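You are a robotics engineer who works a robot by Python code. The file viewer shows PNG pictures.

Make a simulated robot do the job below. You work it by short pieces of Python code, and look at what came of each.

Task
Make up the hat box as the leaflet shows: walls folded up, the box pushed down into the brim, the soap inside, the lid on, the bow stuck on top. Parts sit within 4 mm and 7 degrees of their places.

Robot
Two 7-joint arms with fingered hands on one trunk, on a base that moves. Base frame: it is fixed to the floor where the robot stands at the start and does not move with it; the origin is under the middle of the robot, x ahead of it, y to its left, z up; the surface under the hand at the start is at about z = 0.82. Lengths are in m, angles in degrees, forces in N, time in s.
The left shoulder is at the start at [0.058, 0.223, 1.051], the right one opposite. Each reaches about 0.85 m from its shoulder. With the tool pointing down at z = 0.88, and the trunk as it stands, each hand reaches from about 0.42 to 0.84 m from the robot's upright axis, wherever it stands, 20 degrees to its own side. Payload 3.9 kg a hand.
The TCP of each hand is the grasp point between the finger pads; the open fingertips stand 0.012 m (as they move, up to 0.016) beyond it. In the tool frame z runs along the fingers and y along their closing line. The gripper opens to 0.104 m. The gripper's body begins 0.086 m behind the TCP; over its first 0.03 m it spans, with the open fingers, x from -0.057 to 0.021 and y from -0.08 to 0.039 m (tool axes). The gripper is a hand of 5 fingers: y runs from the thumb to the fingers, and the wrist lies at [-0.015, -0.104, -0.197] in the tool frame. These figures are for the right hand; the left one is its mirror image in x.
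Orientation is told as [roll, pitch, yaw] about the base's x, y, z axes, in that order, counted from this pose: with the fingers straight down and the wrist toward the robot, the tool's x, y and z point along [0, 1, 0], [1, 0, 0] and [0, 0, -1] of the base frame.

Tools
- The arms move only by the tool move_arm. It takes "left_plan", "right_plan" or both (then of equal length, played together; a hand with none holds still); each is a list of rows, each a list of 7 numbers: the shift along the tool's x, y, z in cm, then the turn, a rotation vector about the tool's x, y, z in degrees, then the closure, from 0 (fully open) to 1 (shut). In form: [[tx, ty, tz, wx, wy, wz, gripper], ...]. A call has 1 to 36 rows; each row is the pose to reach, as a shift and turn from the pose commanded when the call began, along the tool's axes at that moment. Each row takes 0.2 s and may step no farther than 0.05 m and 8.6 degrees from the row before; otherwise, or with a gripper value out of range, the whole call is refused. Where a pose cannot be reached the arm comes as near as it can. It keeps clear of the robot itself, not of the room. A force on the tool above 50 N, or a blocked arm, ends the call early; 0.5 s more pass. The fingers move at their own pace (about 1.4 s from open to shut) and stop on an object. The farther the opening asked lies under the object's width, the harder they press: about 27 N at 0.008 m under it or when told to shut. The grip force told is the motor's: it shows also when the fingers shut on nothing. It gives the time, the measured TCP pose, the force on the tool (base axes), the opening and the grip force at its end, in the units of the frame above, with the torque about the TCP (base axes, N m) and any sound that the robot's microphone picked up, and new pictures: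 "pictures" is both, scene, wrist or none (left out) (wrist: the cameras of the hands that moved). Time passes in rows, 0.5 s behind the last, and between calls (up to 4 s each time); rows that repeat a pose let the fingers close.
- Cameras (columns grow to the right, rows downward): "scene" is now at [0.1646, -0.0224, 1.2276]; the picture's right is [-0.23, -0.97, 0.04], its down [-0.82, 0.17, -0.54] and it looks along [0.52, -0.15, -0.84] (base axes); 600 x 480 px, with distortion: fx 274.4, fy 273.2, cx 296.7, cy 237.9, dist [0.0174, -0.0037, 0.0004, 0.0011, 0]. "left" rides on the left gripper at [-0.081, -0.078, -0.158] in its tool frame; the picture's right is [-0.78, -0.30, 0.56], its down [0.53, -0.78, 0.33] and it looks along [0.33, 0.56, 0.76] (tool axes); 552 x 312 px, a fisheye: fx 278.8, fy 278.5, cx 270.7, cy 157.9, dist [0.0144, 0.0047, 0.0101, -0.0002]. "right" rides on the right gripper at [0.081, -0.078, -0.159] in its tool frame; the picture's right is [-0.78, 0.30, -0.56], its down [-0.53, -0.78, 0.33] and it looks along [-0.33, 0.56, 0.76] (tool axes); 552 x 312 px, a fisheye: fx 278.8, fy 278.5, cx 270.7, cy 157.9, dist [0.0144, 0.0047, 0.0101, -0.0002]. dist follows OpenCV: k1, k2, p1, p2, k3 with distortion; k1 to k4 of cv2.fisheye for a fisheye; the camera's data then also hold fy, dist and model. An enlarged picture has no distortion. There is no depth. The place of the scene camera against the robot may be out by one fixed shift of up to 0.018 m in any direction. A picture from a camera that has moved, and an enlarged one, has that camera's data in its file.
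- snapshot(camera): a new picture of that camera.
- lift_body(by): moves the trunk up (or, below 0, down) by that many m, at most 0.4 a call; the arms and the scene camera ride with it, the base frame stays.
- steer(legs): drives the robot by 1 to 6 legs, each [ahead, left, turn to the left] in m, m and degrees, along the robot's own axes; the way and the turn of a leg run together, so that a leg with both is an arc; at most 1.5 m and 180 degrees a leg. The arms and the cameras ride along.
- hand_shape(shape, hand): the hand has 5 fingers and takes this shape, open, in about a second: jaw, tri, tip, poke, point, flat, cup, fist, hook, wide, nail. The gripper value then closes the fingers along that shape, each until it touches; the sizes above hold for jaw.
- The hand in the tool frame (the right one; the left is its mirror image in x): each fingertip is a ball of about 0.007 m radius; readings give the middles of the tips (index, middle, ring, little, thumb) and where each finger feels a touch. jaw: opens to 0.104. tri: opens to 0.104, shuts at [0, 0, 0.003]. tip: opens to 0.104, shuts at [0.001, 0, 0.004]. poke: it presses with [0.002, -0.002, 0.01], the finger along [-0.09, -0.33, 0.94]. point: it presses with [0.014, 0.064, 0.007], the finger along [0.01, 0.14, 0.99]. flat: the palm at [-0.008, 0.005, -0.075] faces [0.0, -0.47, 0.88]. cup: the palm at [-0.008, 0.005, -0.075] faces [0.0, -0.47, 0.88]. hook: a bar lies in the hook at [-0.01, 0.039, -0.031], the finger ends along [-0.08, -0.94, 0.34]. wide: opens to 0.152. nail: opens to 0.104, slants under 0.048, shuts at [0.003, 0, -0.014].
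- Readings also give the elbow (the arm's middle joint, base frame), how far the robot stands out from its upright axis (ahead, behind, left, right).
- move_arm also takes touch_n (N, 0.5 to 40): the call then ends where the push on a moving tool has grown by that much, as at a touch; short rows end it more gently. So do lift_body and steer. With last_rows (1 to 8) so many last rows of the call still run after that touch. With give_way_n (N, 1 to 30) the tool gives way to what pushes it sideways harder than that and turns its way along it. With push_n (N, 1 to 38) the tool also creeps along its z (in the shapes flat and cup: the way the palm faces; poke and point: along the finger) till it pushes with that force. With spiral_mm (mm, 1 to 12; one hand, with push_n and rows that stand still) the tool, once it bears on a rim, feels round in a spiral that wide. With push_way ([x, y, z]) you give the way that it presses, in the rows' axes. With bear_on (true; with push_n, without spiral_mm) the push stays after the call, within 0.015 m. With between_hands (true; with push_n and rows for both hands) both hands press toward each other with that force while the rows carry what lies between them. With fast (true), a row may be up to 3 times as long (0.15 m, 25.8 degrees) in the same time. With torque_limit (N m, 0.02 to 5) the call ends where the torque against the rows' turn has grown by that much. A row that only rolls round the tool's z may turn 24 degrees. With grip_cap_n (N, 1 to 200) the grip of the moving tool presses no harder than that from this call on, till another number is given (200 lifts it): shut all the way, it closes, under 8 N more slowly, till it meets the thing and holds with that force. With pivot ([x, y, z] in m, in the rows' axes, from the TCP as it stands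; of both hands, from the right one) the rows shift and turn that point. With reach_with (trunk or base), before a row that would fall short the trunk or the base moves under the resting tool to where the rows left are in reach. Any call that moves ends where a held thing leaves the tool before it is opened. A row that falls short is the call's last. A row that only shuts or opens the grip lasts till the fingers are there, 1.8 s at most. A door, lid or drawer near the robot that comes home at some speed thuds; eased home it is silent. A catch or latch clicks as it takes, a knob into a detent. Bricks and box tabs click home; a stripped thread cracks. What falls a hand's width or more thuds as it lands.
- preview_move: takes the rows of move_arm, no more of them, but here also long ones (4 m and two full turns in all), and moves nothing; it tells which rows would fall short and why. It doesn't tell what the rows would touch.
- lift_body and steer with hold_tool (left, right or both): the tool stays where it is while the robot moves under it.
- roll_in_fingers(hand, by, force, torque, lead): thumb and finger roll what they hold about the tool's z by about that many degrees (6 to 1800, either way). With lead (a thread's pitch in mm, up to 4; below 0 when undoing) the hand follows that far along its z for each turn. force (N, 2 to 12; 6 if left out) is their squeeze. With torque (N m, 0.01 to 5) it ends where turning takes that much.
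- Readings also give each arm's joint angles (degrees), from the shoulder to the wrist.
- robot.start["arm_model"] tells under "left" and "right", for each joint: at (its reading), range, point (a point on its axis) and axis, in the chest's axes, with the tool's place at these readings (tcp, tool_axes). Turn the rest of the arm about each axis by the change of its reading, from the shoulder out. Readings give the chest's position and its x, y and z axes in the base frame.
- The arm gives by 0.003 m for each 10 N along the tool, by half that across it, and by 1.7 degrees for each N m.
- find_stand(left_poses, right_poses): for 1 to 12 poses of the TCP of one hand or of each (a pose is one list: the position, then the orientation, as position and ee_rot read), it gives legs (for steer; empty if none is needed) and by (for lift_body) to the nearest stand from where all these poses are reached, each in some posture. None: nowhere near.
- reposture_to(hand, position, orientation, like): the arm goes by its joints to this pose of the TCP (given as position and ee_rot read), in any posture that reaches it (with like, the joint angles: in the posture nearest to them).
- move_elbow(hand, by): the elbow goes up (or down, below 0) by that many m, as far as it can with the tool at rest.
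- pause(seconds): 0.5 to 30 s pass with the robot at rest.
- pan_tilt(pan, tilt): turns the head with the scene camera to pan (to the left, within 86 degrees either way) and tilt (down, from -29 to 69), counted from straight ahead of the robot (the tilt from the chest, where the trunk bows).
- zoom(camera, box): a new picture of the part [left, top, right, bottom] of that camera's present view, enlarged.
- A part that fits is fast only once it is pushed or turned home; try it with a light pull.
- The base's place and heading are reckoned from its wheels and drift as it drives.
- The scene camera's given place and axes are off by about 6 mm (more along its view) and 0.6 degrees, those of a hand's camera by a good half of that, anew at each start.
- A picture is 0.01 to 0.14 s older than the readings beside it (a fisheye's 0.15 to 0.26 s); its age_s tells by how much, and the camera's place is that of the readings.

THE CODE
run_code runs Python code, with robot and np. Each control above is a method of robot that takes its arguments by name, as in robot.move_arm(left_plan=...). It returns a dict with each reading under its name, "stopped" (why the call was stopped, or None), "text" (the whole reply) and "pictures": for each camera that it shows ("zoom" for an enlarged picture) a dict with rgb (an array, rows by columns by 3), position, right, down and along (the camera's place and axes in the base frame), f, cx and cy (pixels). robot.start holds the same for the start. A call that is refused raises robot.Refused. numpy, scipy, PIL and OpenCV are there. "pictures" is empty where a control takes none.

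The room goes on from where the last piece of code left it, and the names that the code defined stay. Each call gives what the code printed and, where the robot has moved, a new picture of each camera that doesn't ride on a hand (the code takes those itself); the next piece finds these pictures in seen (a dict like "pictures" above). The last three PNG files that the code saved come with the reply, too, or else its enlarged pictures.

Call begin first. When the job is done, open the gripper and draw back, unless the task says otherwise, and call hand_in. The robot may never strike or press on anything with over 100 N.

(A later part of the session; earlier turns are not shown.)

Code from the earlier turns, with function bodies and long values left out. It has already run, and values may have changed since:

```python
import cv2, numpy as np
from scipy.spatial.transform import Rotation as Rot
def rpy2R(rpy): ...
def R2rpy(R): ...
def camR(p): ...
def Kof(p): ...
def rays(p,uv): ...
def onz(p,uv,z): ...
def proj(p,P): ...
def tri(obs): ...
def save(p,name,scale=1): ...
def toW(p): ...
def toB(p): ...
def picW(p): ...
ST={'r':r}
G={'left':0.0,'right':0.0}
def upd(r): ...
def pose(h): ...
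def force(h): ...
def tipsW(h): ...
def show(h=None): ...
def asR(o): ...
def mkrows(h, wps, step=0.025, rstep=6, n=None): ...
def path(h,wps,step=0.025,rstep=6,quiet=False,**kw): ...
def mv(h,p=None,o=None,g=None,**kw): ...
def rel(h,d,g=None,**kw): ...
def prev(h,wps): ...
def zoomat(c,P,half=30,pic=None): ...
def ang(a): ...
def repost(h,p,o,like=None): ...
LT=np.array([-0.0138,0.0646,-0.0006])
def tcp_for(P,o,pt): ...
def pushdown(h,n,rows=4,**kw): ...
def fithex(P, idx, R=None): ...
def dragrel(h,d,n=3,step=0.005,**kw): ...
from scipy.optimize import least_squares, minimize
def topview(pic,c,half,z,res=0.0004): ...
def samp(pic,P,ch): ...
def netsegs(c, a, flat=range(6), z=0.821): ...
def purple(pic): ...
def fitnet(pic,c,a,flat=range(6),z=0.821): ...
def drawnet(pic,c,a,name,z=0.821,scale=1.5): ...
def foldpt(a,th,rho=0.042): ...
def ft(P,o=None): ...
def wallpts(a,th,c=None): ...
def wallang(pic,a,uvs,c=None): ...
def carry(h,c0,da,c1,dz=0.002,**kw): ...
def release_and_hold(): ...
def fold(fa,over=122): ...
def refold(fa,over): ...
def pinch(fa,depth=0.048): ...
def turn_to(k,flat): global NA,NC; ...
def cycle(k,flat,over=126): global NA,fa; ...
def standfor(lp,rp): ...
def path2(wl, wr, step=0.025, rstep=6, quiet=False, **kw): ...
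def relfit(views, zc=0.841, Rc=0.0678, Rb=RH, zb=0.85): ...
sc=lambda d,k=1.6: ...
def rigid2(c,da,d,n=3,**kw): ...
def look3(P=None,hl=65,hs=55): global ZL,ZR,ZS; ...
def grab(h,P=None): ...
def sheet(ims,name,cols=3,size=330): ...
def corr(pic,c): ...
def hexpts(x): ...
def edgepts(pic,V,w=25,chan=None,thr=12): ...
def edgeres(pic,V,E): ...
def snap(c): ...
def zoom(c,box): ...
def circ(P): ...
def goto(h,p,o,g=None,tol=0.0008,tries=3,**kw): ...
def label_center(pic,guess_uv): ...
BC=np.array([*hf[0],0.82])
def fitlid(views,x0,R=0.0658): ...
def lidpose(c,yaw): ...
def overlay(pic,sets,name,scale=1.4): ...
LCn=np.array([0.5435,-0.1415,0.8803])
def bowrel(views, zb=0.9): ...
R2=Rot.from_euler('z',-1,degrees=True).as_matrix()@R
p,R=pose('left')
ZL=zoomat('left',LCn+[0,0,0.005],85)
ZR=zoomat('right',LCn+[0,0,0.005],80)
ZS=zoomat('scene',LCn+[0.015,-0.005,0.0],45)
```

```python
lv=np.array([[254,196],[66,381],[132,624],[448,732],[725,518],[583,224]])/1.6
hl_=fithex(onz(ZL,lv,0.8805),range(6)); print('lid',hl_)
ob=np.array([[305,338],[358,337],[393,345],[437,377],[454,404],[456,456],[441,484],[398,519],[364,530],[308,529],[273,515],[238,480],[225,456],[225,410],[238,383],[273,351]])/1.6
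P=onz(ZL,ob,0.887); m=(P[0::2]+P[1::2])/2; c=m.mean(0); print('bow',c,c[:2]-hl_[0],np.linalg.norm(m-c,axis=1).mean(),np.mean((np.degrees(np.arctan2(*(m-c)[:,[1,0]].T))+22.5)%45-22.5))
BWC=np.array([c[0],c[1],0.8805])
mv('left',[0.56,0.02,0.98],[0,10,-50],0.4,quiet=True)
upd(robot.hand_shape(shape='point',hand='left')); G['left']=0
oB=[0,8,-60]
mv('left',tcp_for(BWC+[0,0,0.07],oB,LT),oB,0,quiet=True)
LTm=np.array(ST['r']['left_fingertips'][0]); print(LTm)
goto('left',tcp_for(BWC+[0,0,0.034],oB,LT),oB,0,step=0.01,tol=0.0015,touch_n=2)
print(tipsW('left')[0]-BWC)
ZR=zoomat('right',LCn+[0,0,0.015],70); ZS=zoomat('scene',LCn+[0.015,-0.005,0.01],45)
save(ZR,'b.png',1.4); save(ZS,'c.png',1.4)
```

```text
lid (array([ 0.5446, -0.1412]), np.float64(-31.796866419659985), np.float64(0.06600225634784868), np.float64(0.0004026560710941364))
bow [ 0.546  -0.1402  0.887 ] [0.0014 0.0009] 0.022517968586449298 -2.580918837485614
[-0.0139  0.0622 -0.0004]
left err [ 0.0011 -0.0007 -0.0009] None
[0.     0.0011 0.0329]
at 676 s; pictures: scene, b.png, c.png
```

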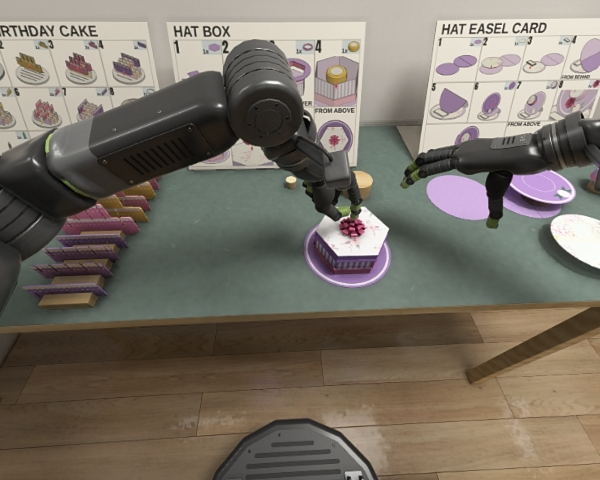

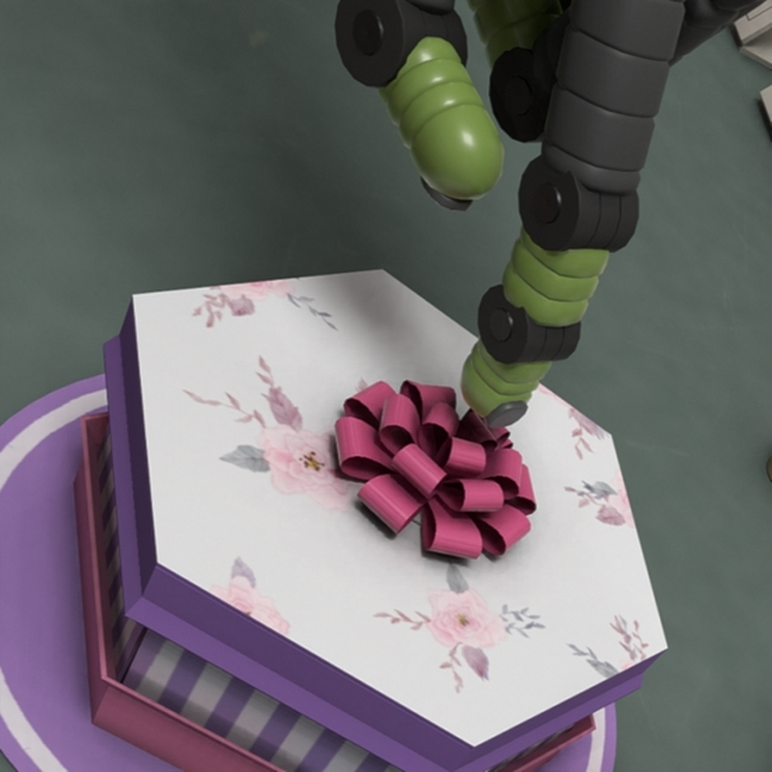

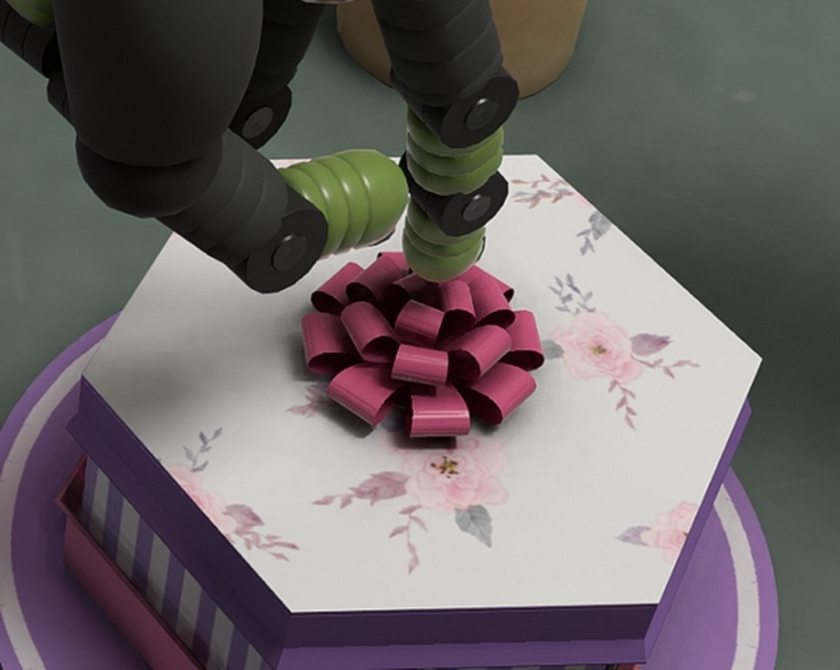

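```python
p,R=pose('left')
r=mv('left',p+[0,-0.001,-0.024],None,step=0.001,touch_n=2); print(tipsW('left')[0]-BWC)
r=pushdown('left',8,rows=20); print(tipsW('left')[0]-BWC); print([l for l in r['text'].split('\n') if not l.startswith(('left_','right_'))])
ZR=zoomat('right',LCn+[0,0,0.015],70); ZS=zoomat('scene',LCn+[0.015,-0.005,0.01],45)
save(ZR,'b.png',1.4); save(ZS,'c.png',1.4)
```

```text
left p [ 0.5259 -0.0775  0.9145] rpy [ -0.1   7.8 -59.9] F [-0.1  0.7  1.1] w 0.0001 ff 0.1 q [93.0, 17.8, -72.5, 102.2, 76.5, -79.5, 23.1] {'left_touch': [[-0.0147, 0.0639, 0.006], None, None, None, None]}
{'stopped': "stopped in row 11 (left hand): the force on the tool changed by as much as was asked; the commanded pose now lies on the row's line, as far along as the tool got", 't': 678.5, 'stopped in row 11 (left hand)': "the force on the tool changed by as much as was asked; the commanded pose now lies on the row's line, as far along as the tool got"}
[-0.0012  0.0021  0.0254]
left p [ 0.5274 -0.079   0.9124] rpy [ -0.1   6.5 -59.7] F [0.2 1.1 8.4] w 0.0001 ff 0.1 q [92.2, 18.2, -72.4, 102.8, 75.5, -78.4, 23.3] {'left_touch': [[-0.0144, 0.0675, 0.0042], None, None, None, None]}
{'t': 682.8}
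[ 0.0015 -0.0011  0.0246]
['t: 682.8', "left joints allow a turn about the tool's z of: [120.0, -140.0]", 'trunk travel left (down, up): [-0.188, 0.204]', 'robot x, y, heading: [-0.0283, -0.1847, 13.7]', 'stands out: [0.557, 0.42, 0.37, 0.606]', 'chest position: [-0.0152, -0.1846, 1.0708]', 'chest axes: [[0.9602, 0.2362, -0.1493], [-0.2387, 0.9711, 0.0012], [0.1453, 0.0345, 0.9888]]', 'head pan, tilt: [-3.0, 42.0]']
at 683 s; pictures: scene, b.png, c.png
```

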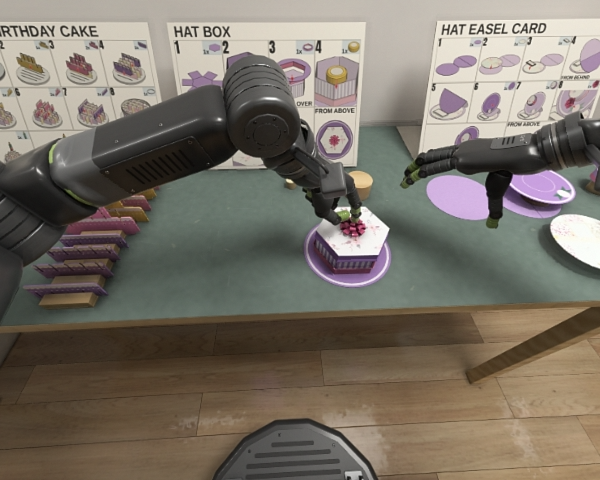

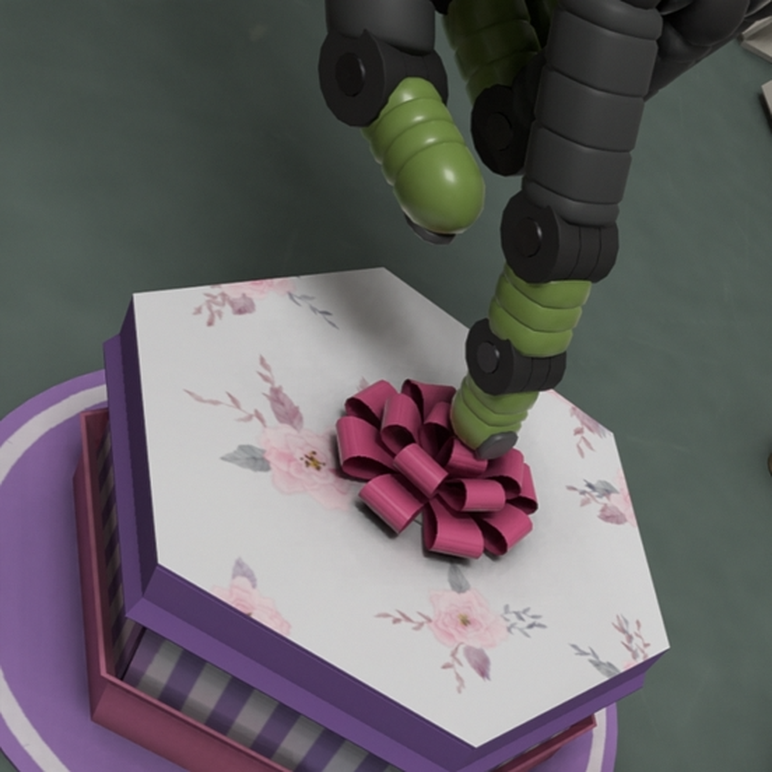

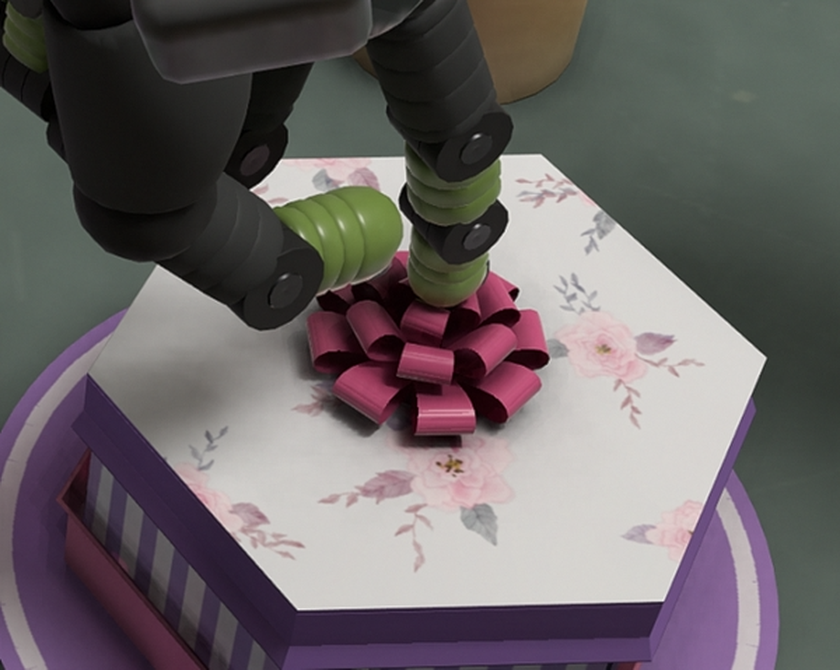

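```python
rel('left',[0,0,0.012],step=0.004,quiet=True)
d=ang(33)
mv('left',tcp_for(BWC+0.038*d+[0,0,0.036],oB,LT),oB,0,step=0.01,quiet=True)
goto('left',tcp_for(BWC+0.036*d+[0,0,0.0105],oB,LT),oB,0,step=0.003,tol=0.0015,touch_n=2)
print(tipsW('left')[0]-BWC)
box_=[int(v) for v in (lambda uv:[uv[0]-62,uv[1]-62,uv[0]+62,uv[1]+62])(proj(snap('right'),LCn)[0])]
Z0=zoom('right',box_); save(Z0,'a.png',1.4)
def flow(Za,Zb,pts,w=14):
    A=cv2.cvtColor(np.asarray(Za['rgb']).astype(np.uint8),cv2.COLOR_RGB2GRAY);B=cv2.cvtColor(np.asarray(Zb['rgb']).astype(np.uint8),cv2.COLOR_RGB2GRAY)
    p0=proj(Za,pts).astype(np.float32).reshape(-1,1,2); p1,st,_=cv2.calcOpticalFlowPyrLK(A,B,p0,None,winSize=(2*w+1,2*w+1),maxLevel=2)
    return [(onz(Za,p1[i],pts[i][2])[0]-onz(Za,p0[i],pts[i][2])[0])[:2].round(4)*1000 for i in range(len(pts))]
pts=[BWC+[-0.012,-0.012,0.009],BWC+[0,-0.018,0.008],LCn+0.0658*ang(209),LCn+0.0658*ang(269),LCn+0.0658*ang(329),np.array([*(BC+0.068*ang(209))[:2],0.84])]
for i in range(5):
    r=path('left',[(tcp_for(BWC+(0.0315-0.0015*i)*d+[0,0,0.0105],oB,LT),oB,0,3)],quiet=True,touch_n=3)
    Z1=zoom('right',box_); f=flow(Z0,Z1,pts); print(i,round(float((tipsW('left')[0]-BWC)@d),4),r.get('left_touch'),force('left').round(1),f)
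    if np.linalg.norm(f[0])>1.5: break
save(Z1,'b.png',1.4)
```

```text
left err [-0.0003 -0.0013  0.0002] None
[0.0281 0.0211 0.01  ]
0 0.0327 None [ 0.3 -0.4  0.1] [array([-0., -0.]), array([ 0. , -0.1]), array([ 0., -0.]), array([ 0., -0.]), array([ 0., -0.]), array([ 0. , -0.1])]
1 0.0291 None [-0.1 -0.6  1.1] [array([0.1, 0. ]), array([0. , 0.1]), array([0., 0.]), array([0., 0.]), array([0., 0.]), array([0. , 0.3])]
2 0.0291 None [ 0.3  0.4 -0.6] [array([0., 0.]), array([0. , 0.1]), array([-0.,  0.]), array([-0.,  0.]), array([0., 0.]), array([-0. ,  0.5])]
3 0.0292 None [ 0.9 -0.   1.1] [array([-0.1, -0.1]), array([-0. , -0.1]), array([0.1, 0.1]), array([0. , 0.1]), array([-0. ,  0.1]), array([ 0.5, -7.5])]
4 0.0275 None [-0.8  1.1  0.6] [array([-2.1, -1.5]), array([-1.9, -1.4]), array([-1.7, -1.8]), array([-1.5, -1.2]), array([-1.8, -0.7]), array([-0.8, -8.8])]
at 692 s; pictures: scene, a.png, b.png
```

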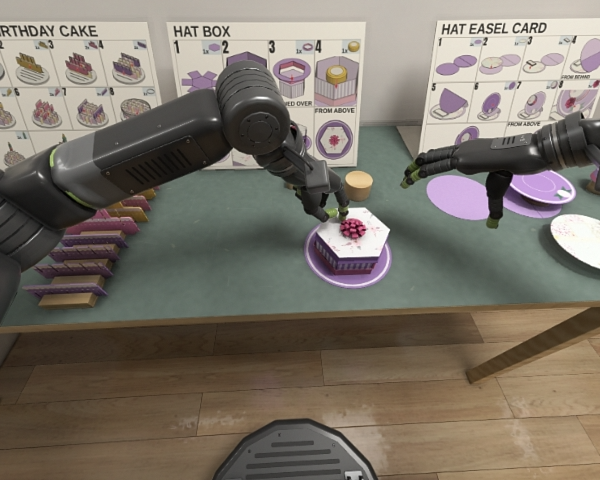

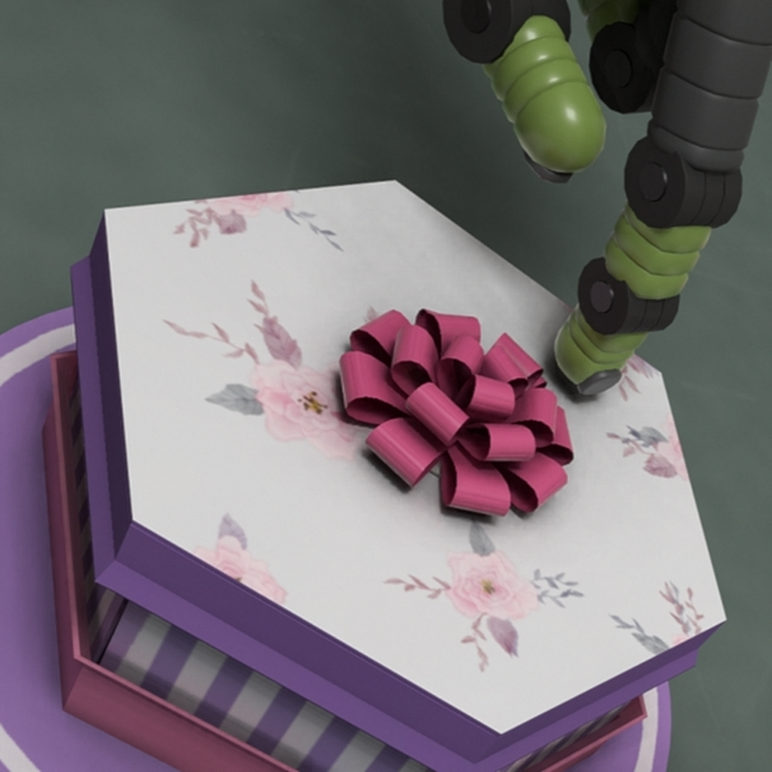

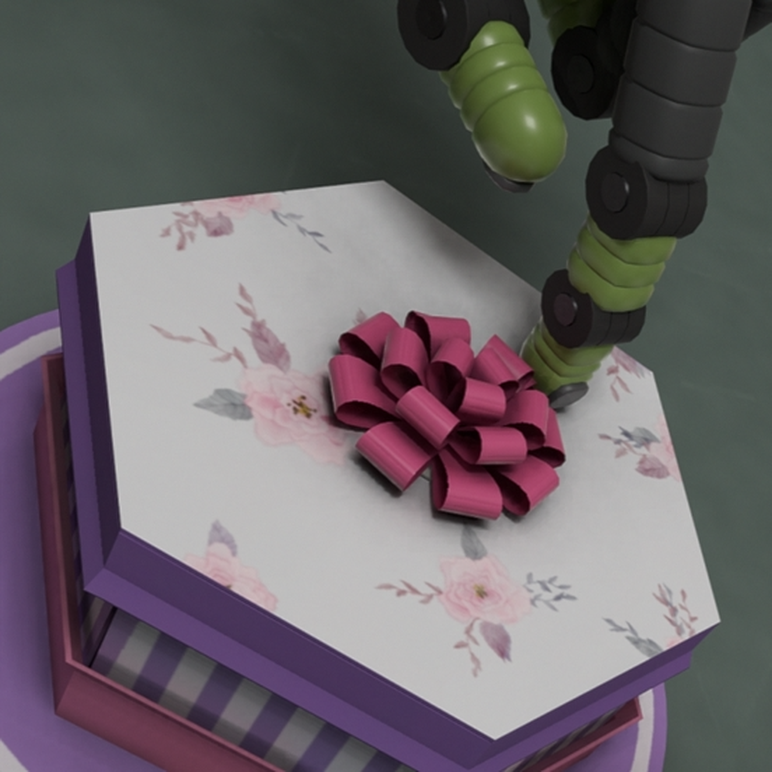

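```python
rel('left',0.008*d,step=0.003,quiet=True)
rel('left',[0,0,0.06],step=0.012,quiet=True)
mv('left',[0.585,-0.02,0.99],[0,8,-20],0,quiet=True)
upd(robot.hand_shape(shape='jaw',hand='left')); G['left']=0
upd(robot.pause(seconds=5))
ZL=zoomat('left',LCn+[0,0,-0.005],80); ZR=zoomat('right',LCn+[0,0,-0.015],90); ZS=zoomat('scene',LCn+[0.015,-0.005,-0.02],55)
save(ZL,'a.png',1.6); save(ZR,'b.png',1.6); save(ZS,'c.png',1.6)
```

```text
at 703 s; pictures: scene, a.png, b.png, c.png
```

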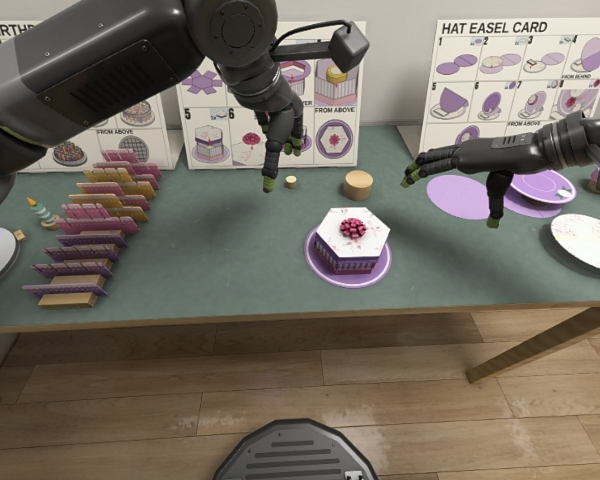

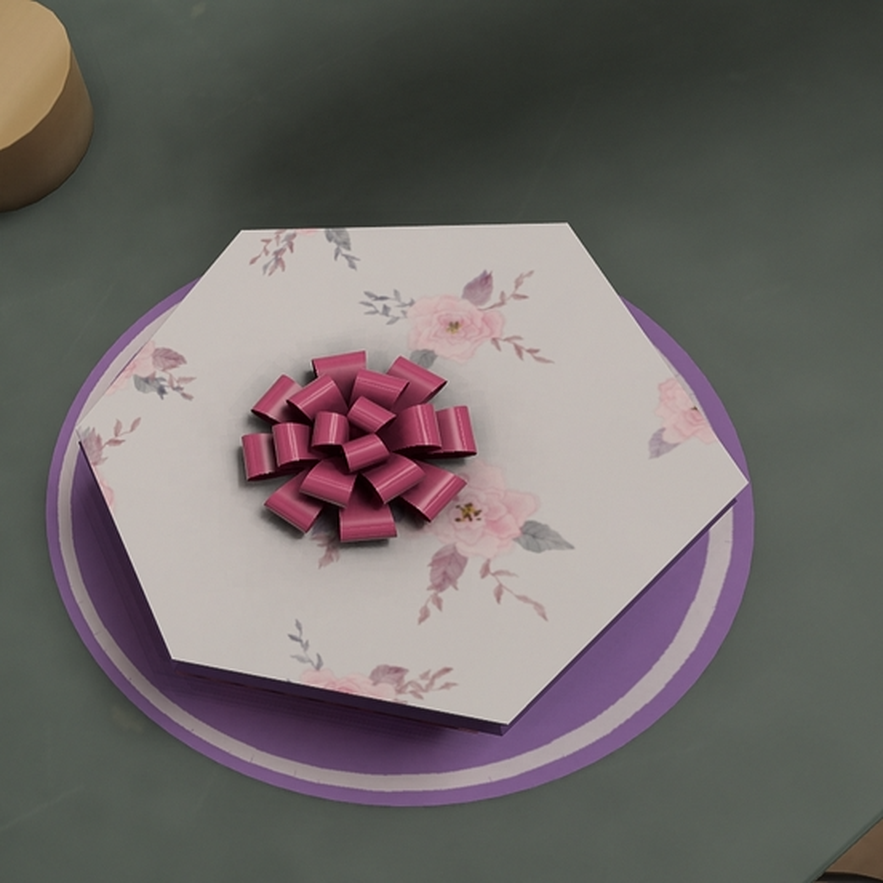

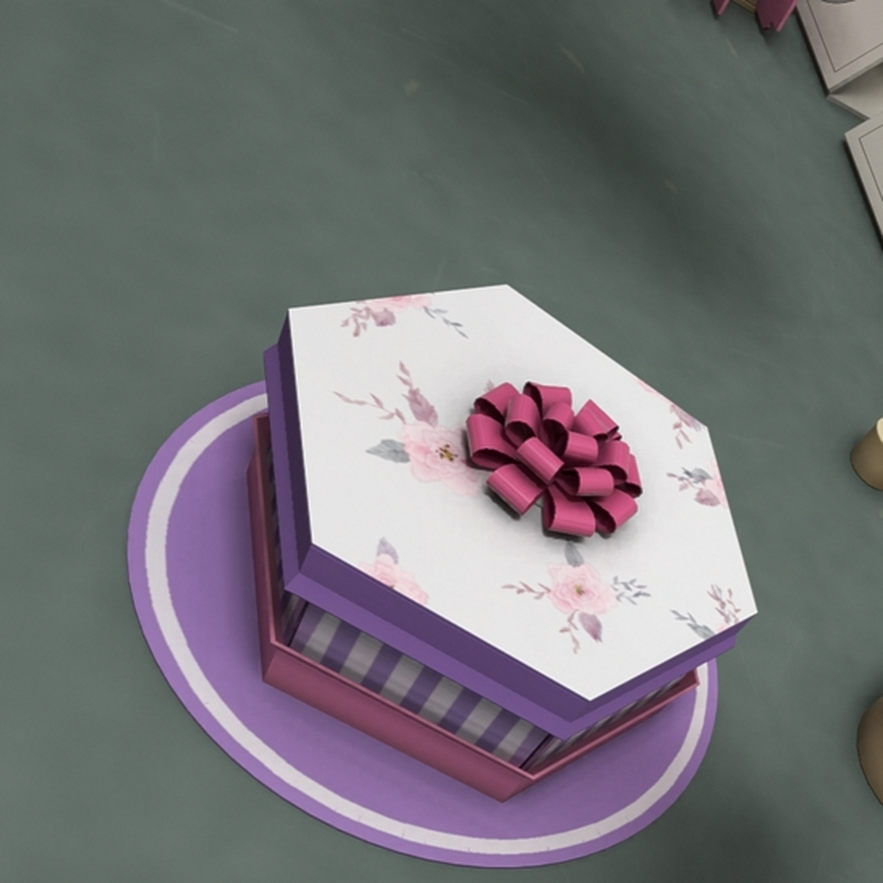

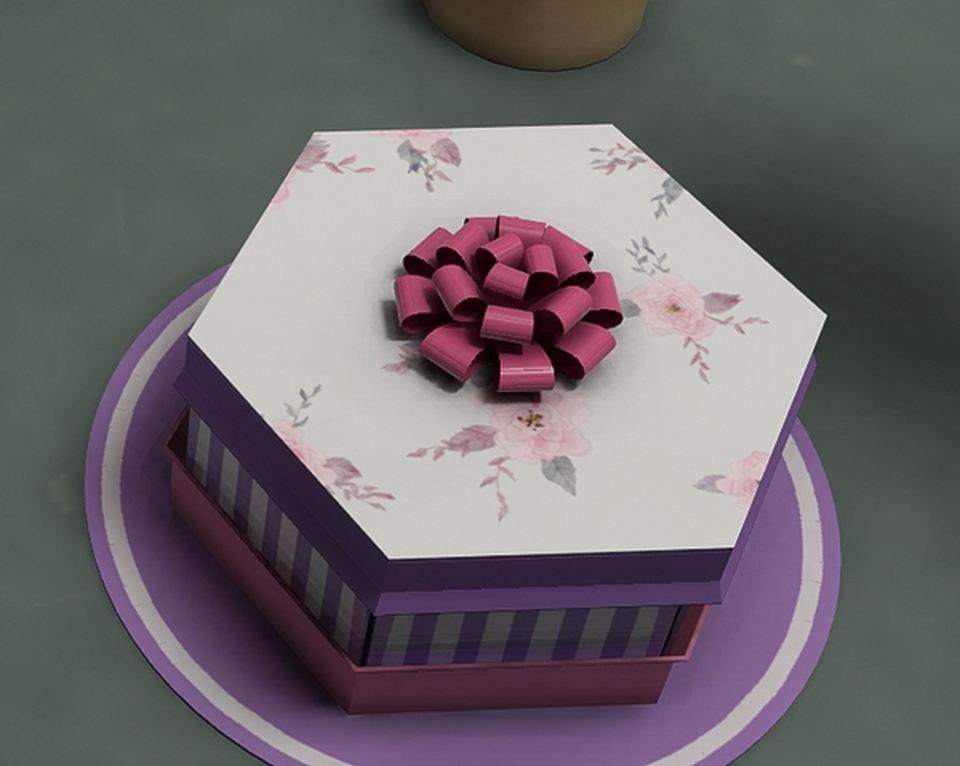

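```python
vl=sc({330:(241,230),270:(567,223),210:(748,483),150:(508,725),90:(173,659),30:(76,430)})
vr=sc({90:(507,285),150:(288,309),210:(312,543),270:(591,700),330:(757,612),30:(708,427)})
hl_=fithex(onz(ZL,np.array([vl[a_] for a_ in (330,30,90,150,210,270)]),0.8805),range(6)); print('lid',hl_)
print('brim',circ(onz(ZL,np.array([[46,510],[72,400],[150,311],[700,371],[754,525],[690,706],[560,785],[420,805],[250,770],[100,660]])/1.6,0.821)))
ob=np.array([[312,360],[365,350],[399,355],[447,381],[467,405],[476,455],[468,482],[429,521],[397,536],[341,542],[305,534],[264,505],[246,481],[241,434],[251,409],[281,374]])/1.6
P=onz(ZL,ob,0.887); m=(P[0::2]+P[1::2])/2; c=m.mean(0); print('bow-lid',c[:2]-hl_[0],np.mean((np.degrees(np.arctan2(*(m-c)[:,[1,0]].T))+22.5)%45-22.5)-(hl_[1]+30))
BC=np.array([*hl_[0],0.82]); BA=hl_[1]+30
x=relfit([(ZL,vl,{}),(ZR,vr,sc({150:(253,416),210:(272,645),270:(527,779),330:(697,683)})),
 (ZS,sc({90:(188,336),150:(388,559),210:(733,547),330:(611,124),270:(827,316),30:(315,132)}),sc({150:(356,671),210:(689,659),90:(165,444)}))],zc=0.840,Rc=0.068,Rb=0.0658,zb=0.88)
mv('right',[0.50,-0.34,1.03],[0,0,30],0.0,quiet=True)
upd(robot.hand_shape(shape='jaw',hand='right')); G['right']=0
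mv('left',[0.52,0.22,1.04],[0,0,-20],0.0,quiet=True)
r=upd(robot.pause(seconds=3)); show()
r=upd(robot.pan_tilt(pan=0,tilt=38))
ZS=zoomat('scene',LCn+[0.015,-0.005,-0.02],70); save(ZS,'c.png',1.4)
```

```text
lid (array([ 0.5416, -0.1423]), np.float64(-31.001377138333694), np.float64(0.06599200991433153), np.float64(0.0003765374134287525))
brim (array([ 0.5435, -0.1418,  0.0842]), np.float64(0.001754203249114017))
bow-lid [0.0015 0.0009] -0.8034386070208819
off [-0.0018 -0.0003  0.8793] rot [-0.1 -0.3  0.3] shifts [ 0.0016  0.0005  0.0017  0.0029  0.0003  0.0021  0.0152 -0.0046  0.0043] rms 0.8899215181811306
left p [0.5173 0.2195 1.0404] rpy [  0.2   0.1 -20.3] F [ 0.6  0.  -0.9] w 0.0972 ff 0.0 q [99.3, 63.8, -54.8, 120.3, 86.7, -91.3, 35.3] {}
right p [ 0.4995 -0.3389  1.0292] rpy [ 0.   0.  30.1] F [ 0.2 -0.8  0.2] w 0.0992 ff 0.1 q [92.9, 78.6, -51.2, 116.4, 98.3, -83.6, 9.8] {}
{'t': 712.9}
at 714 s; pictures: scene, c.png
```

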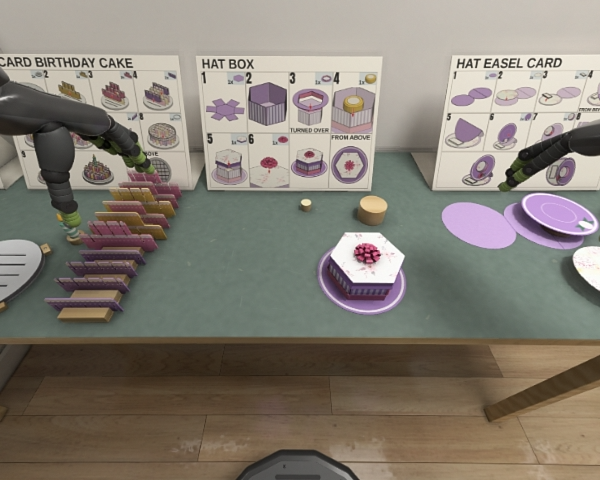

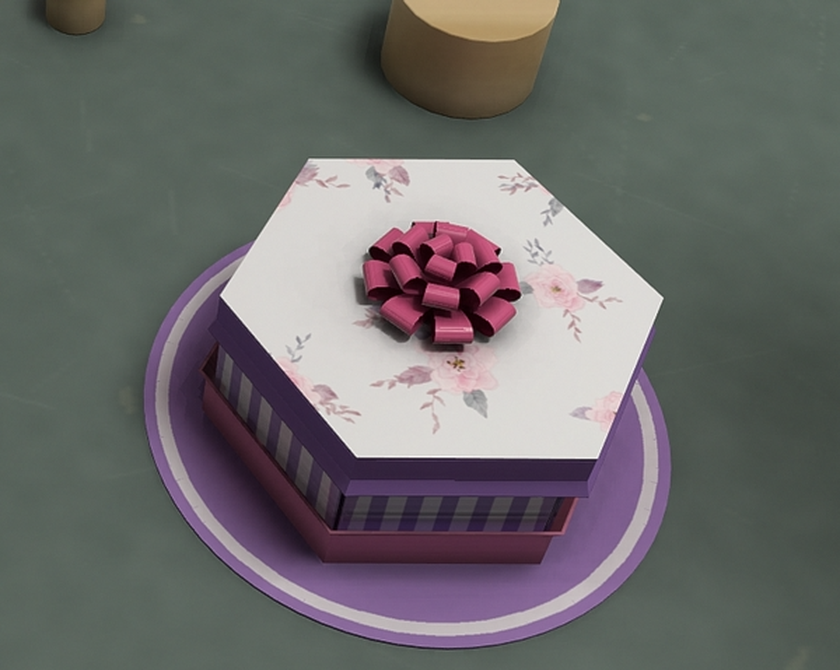

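Request:
hand_in()

```text
Handed in.
```

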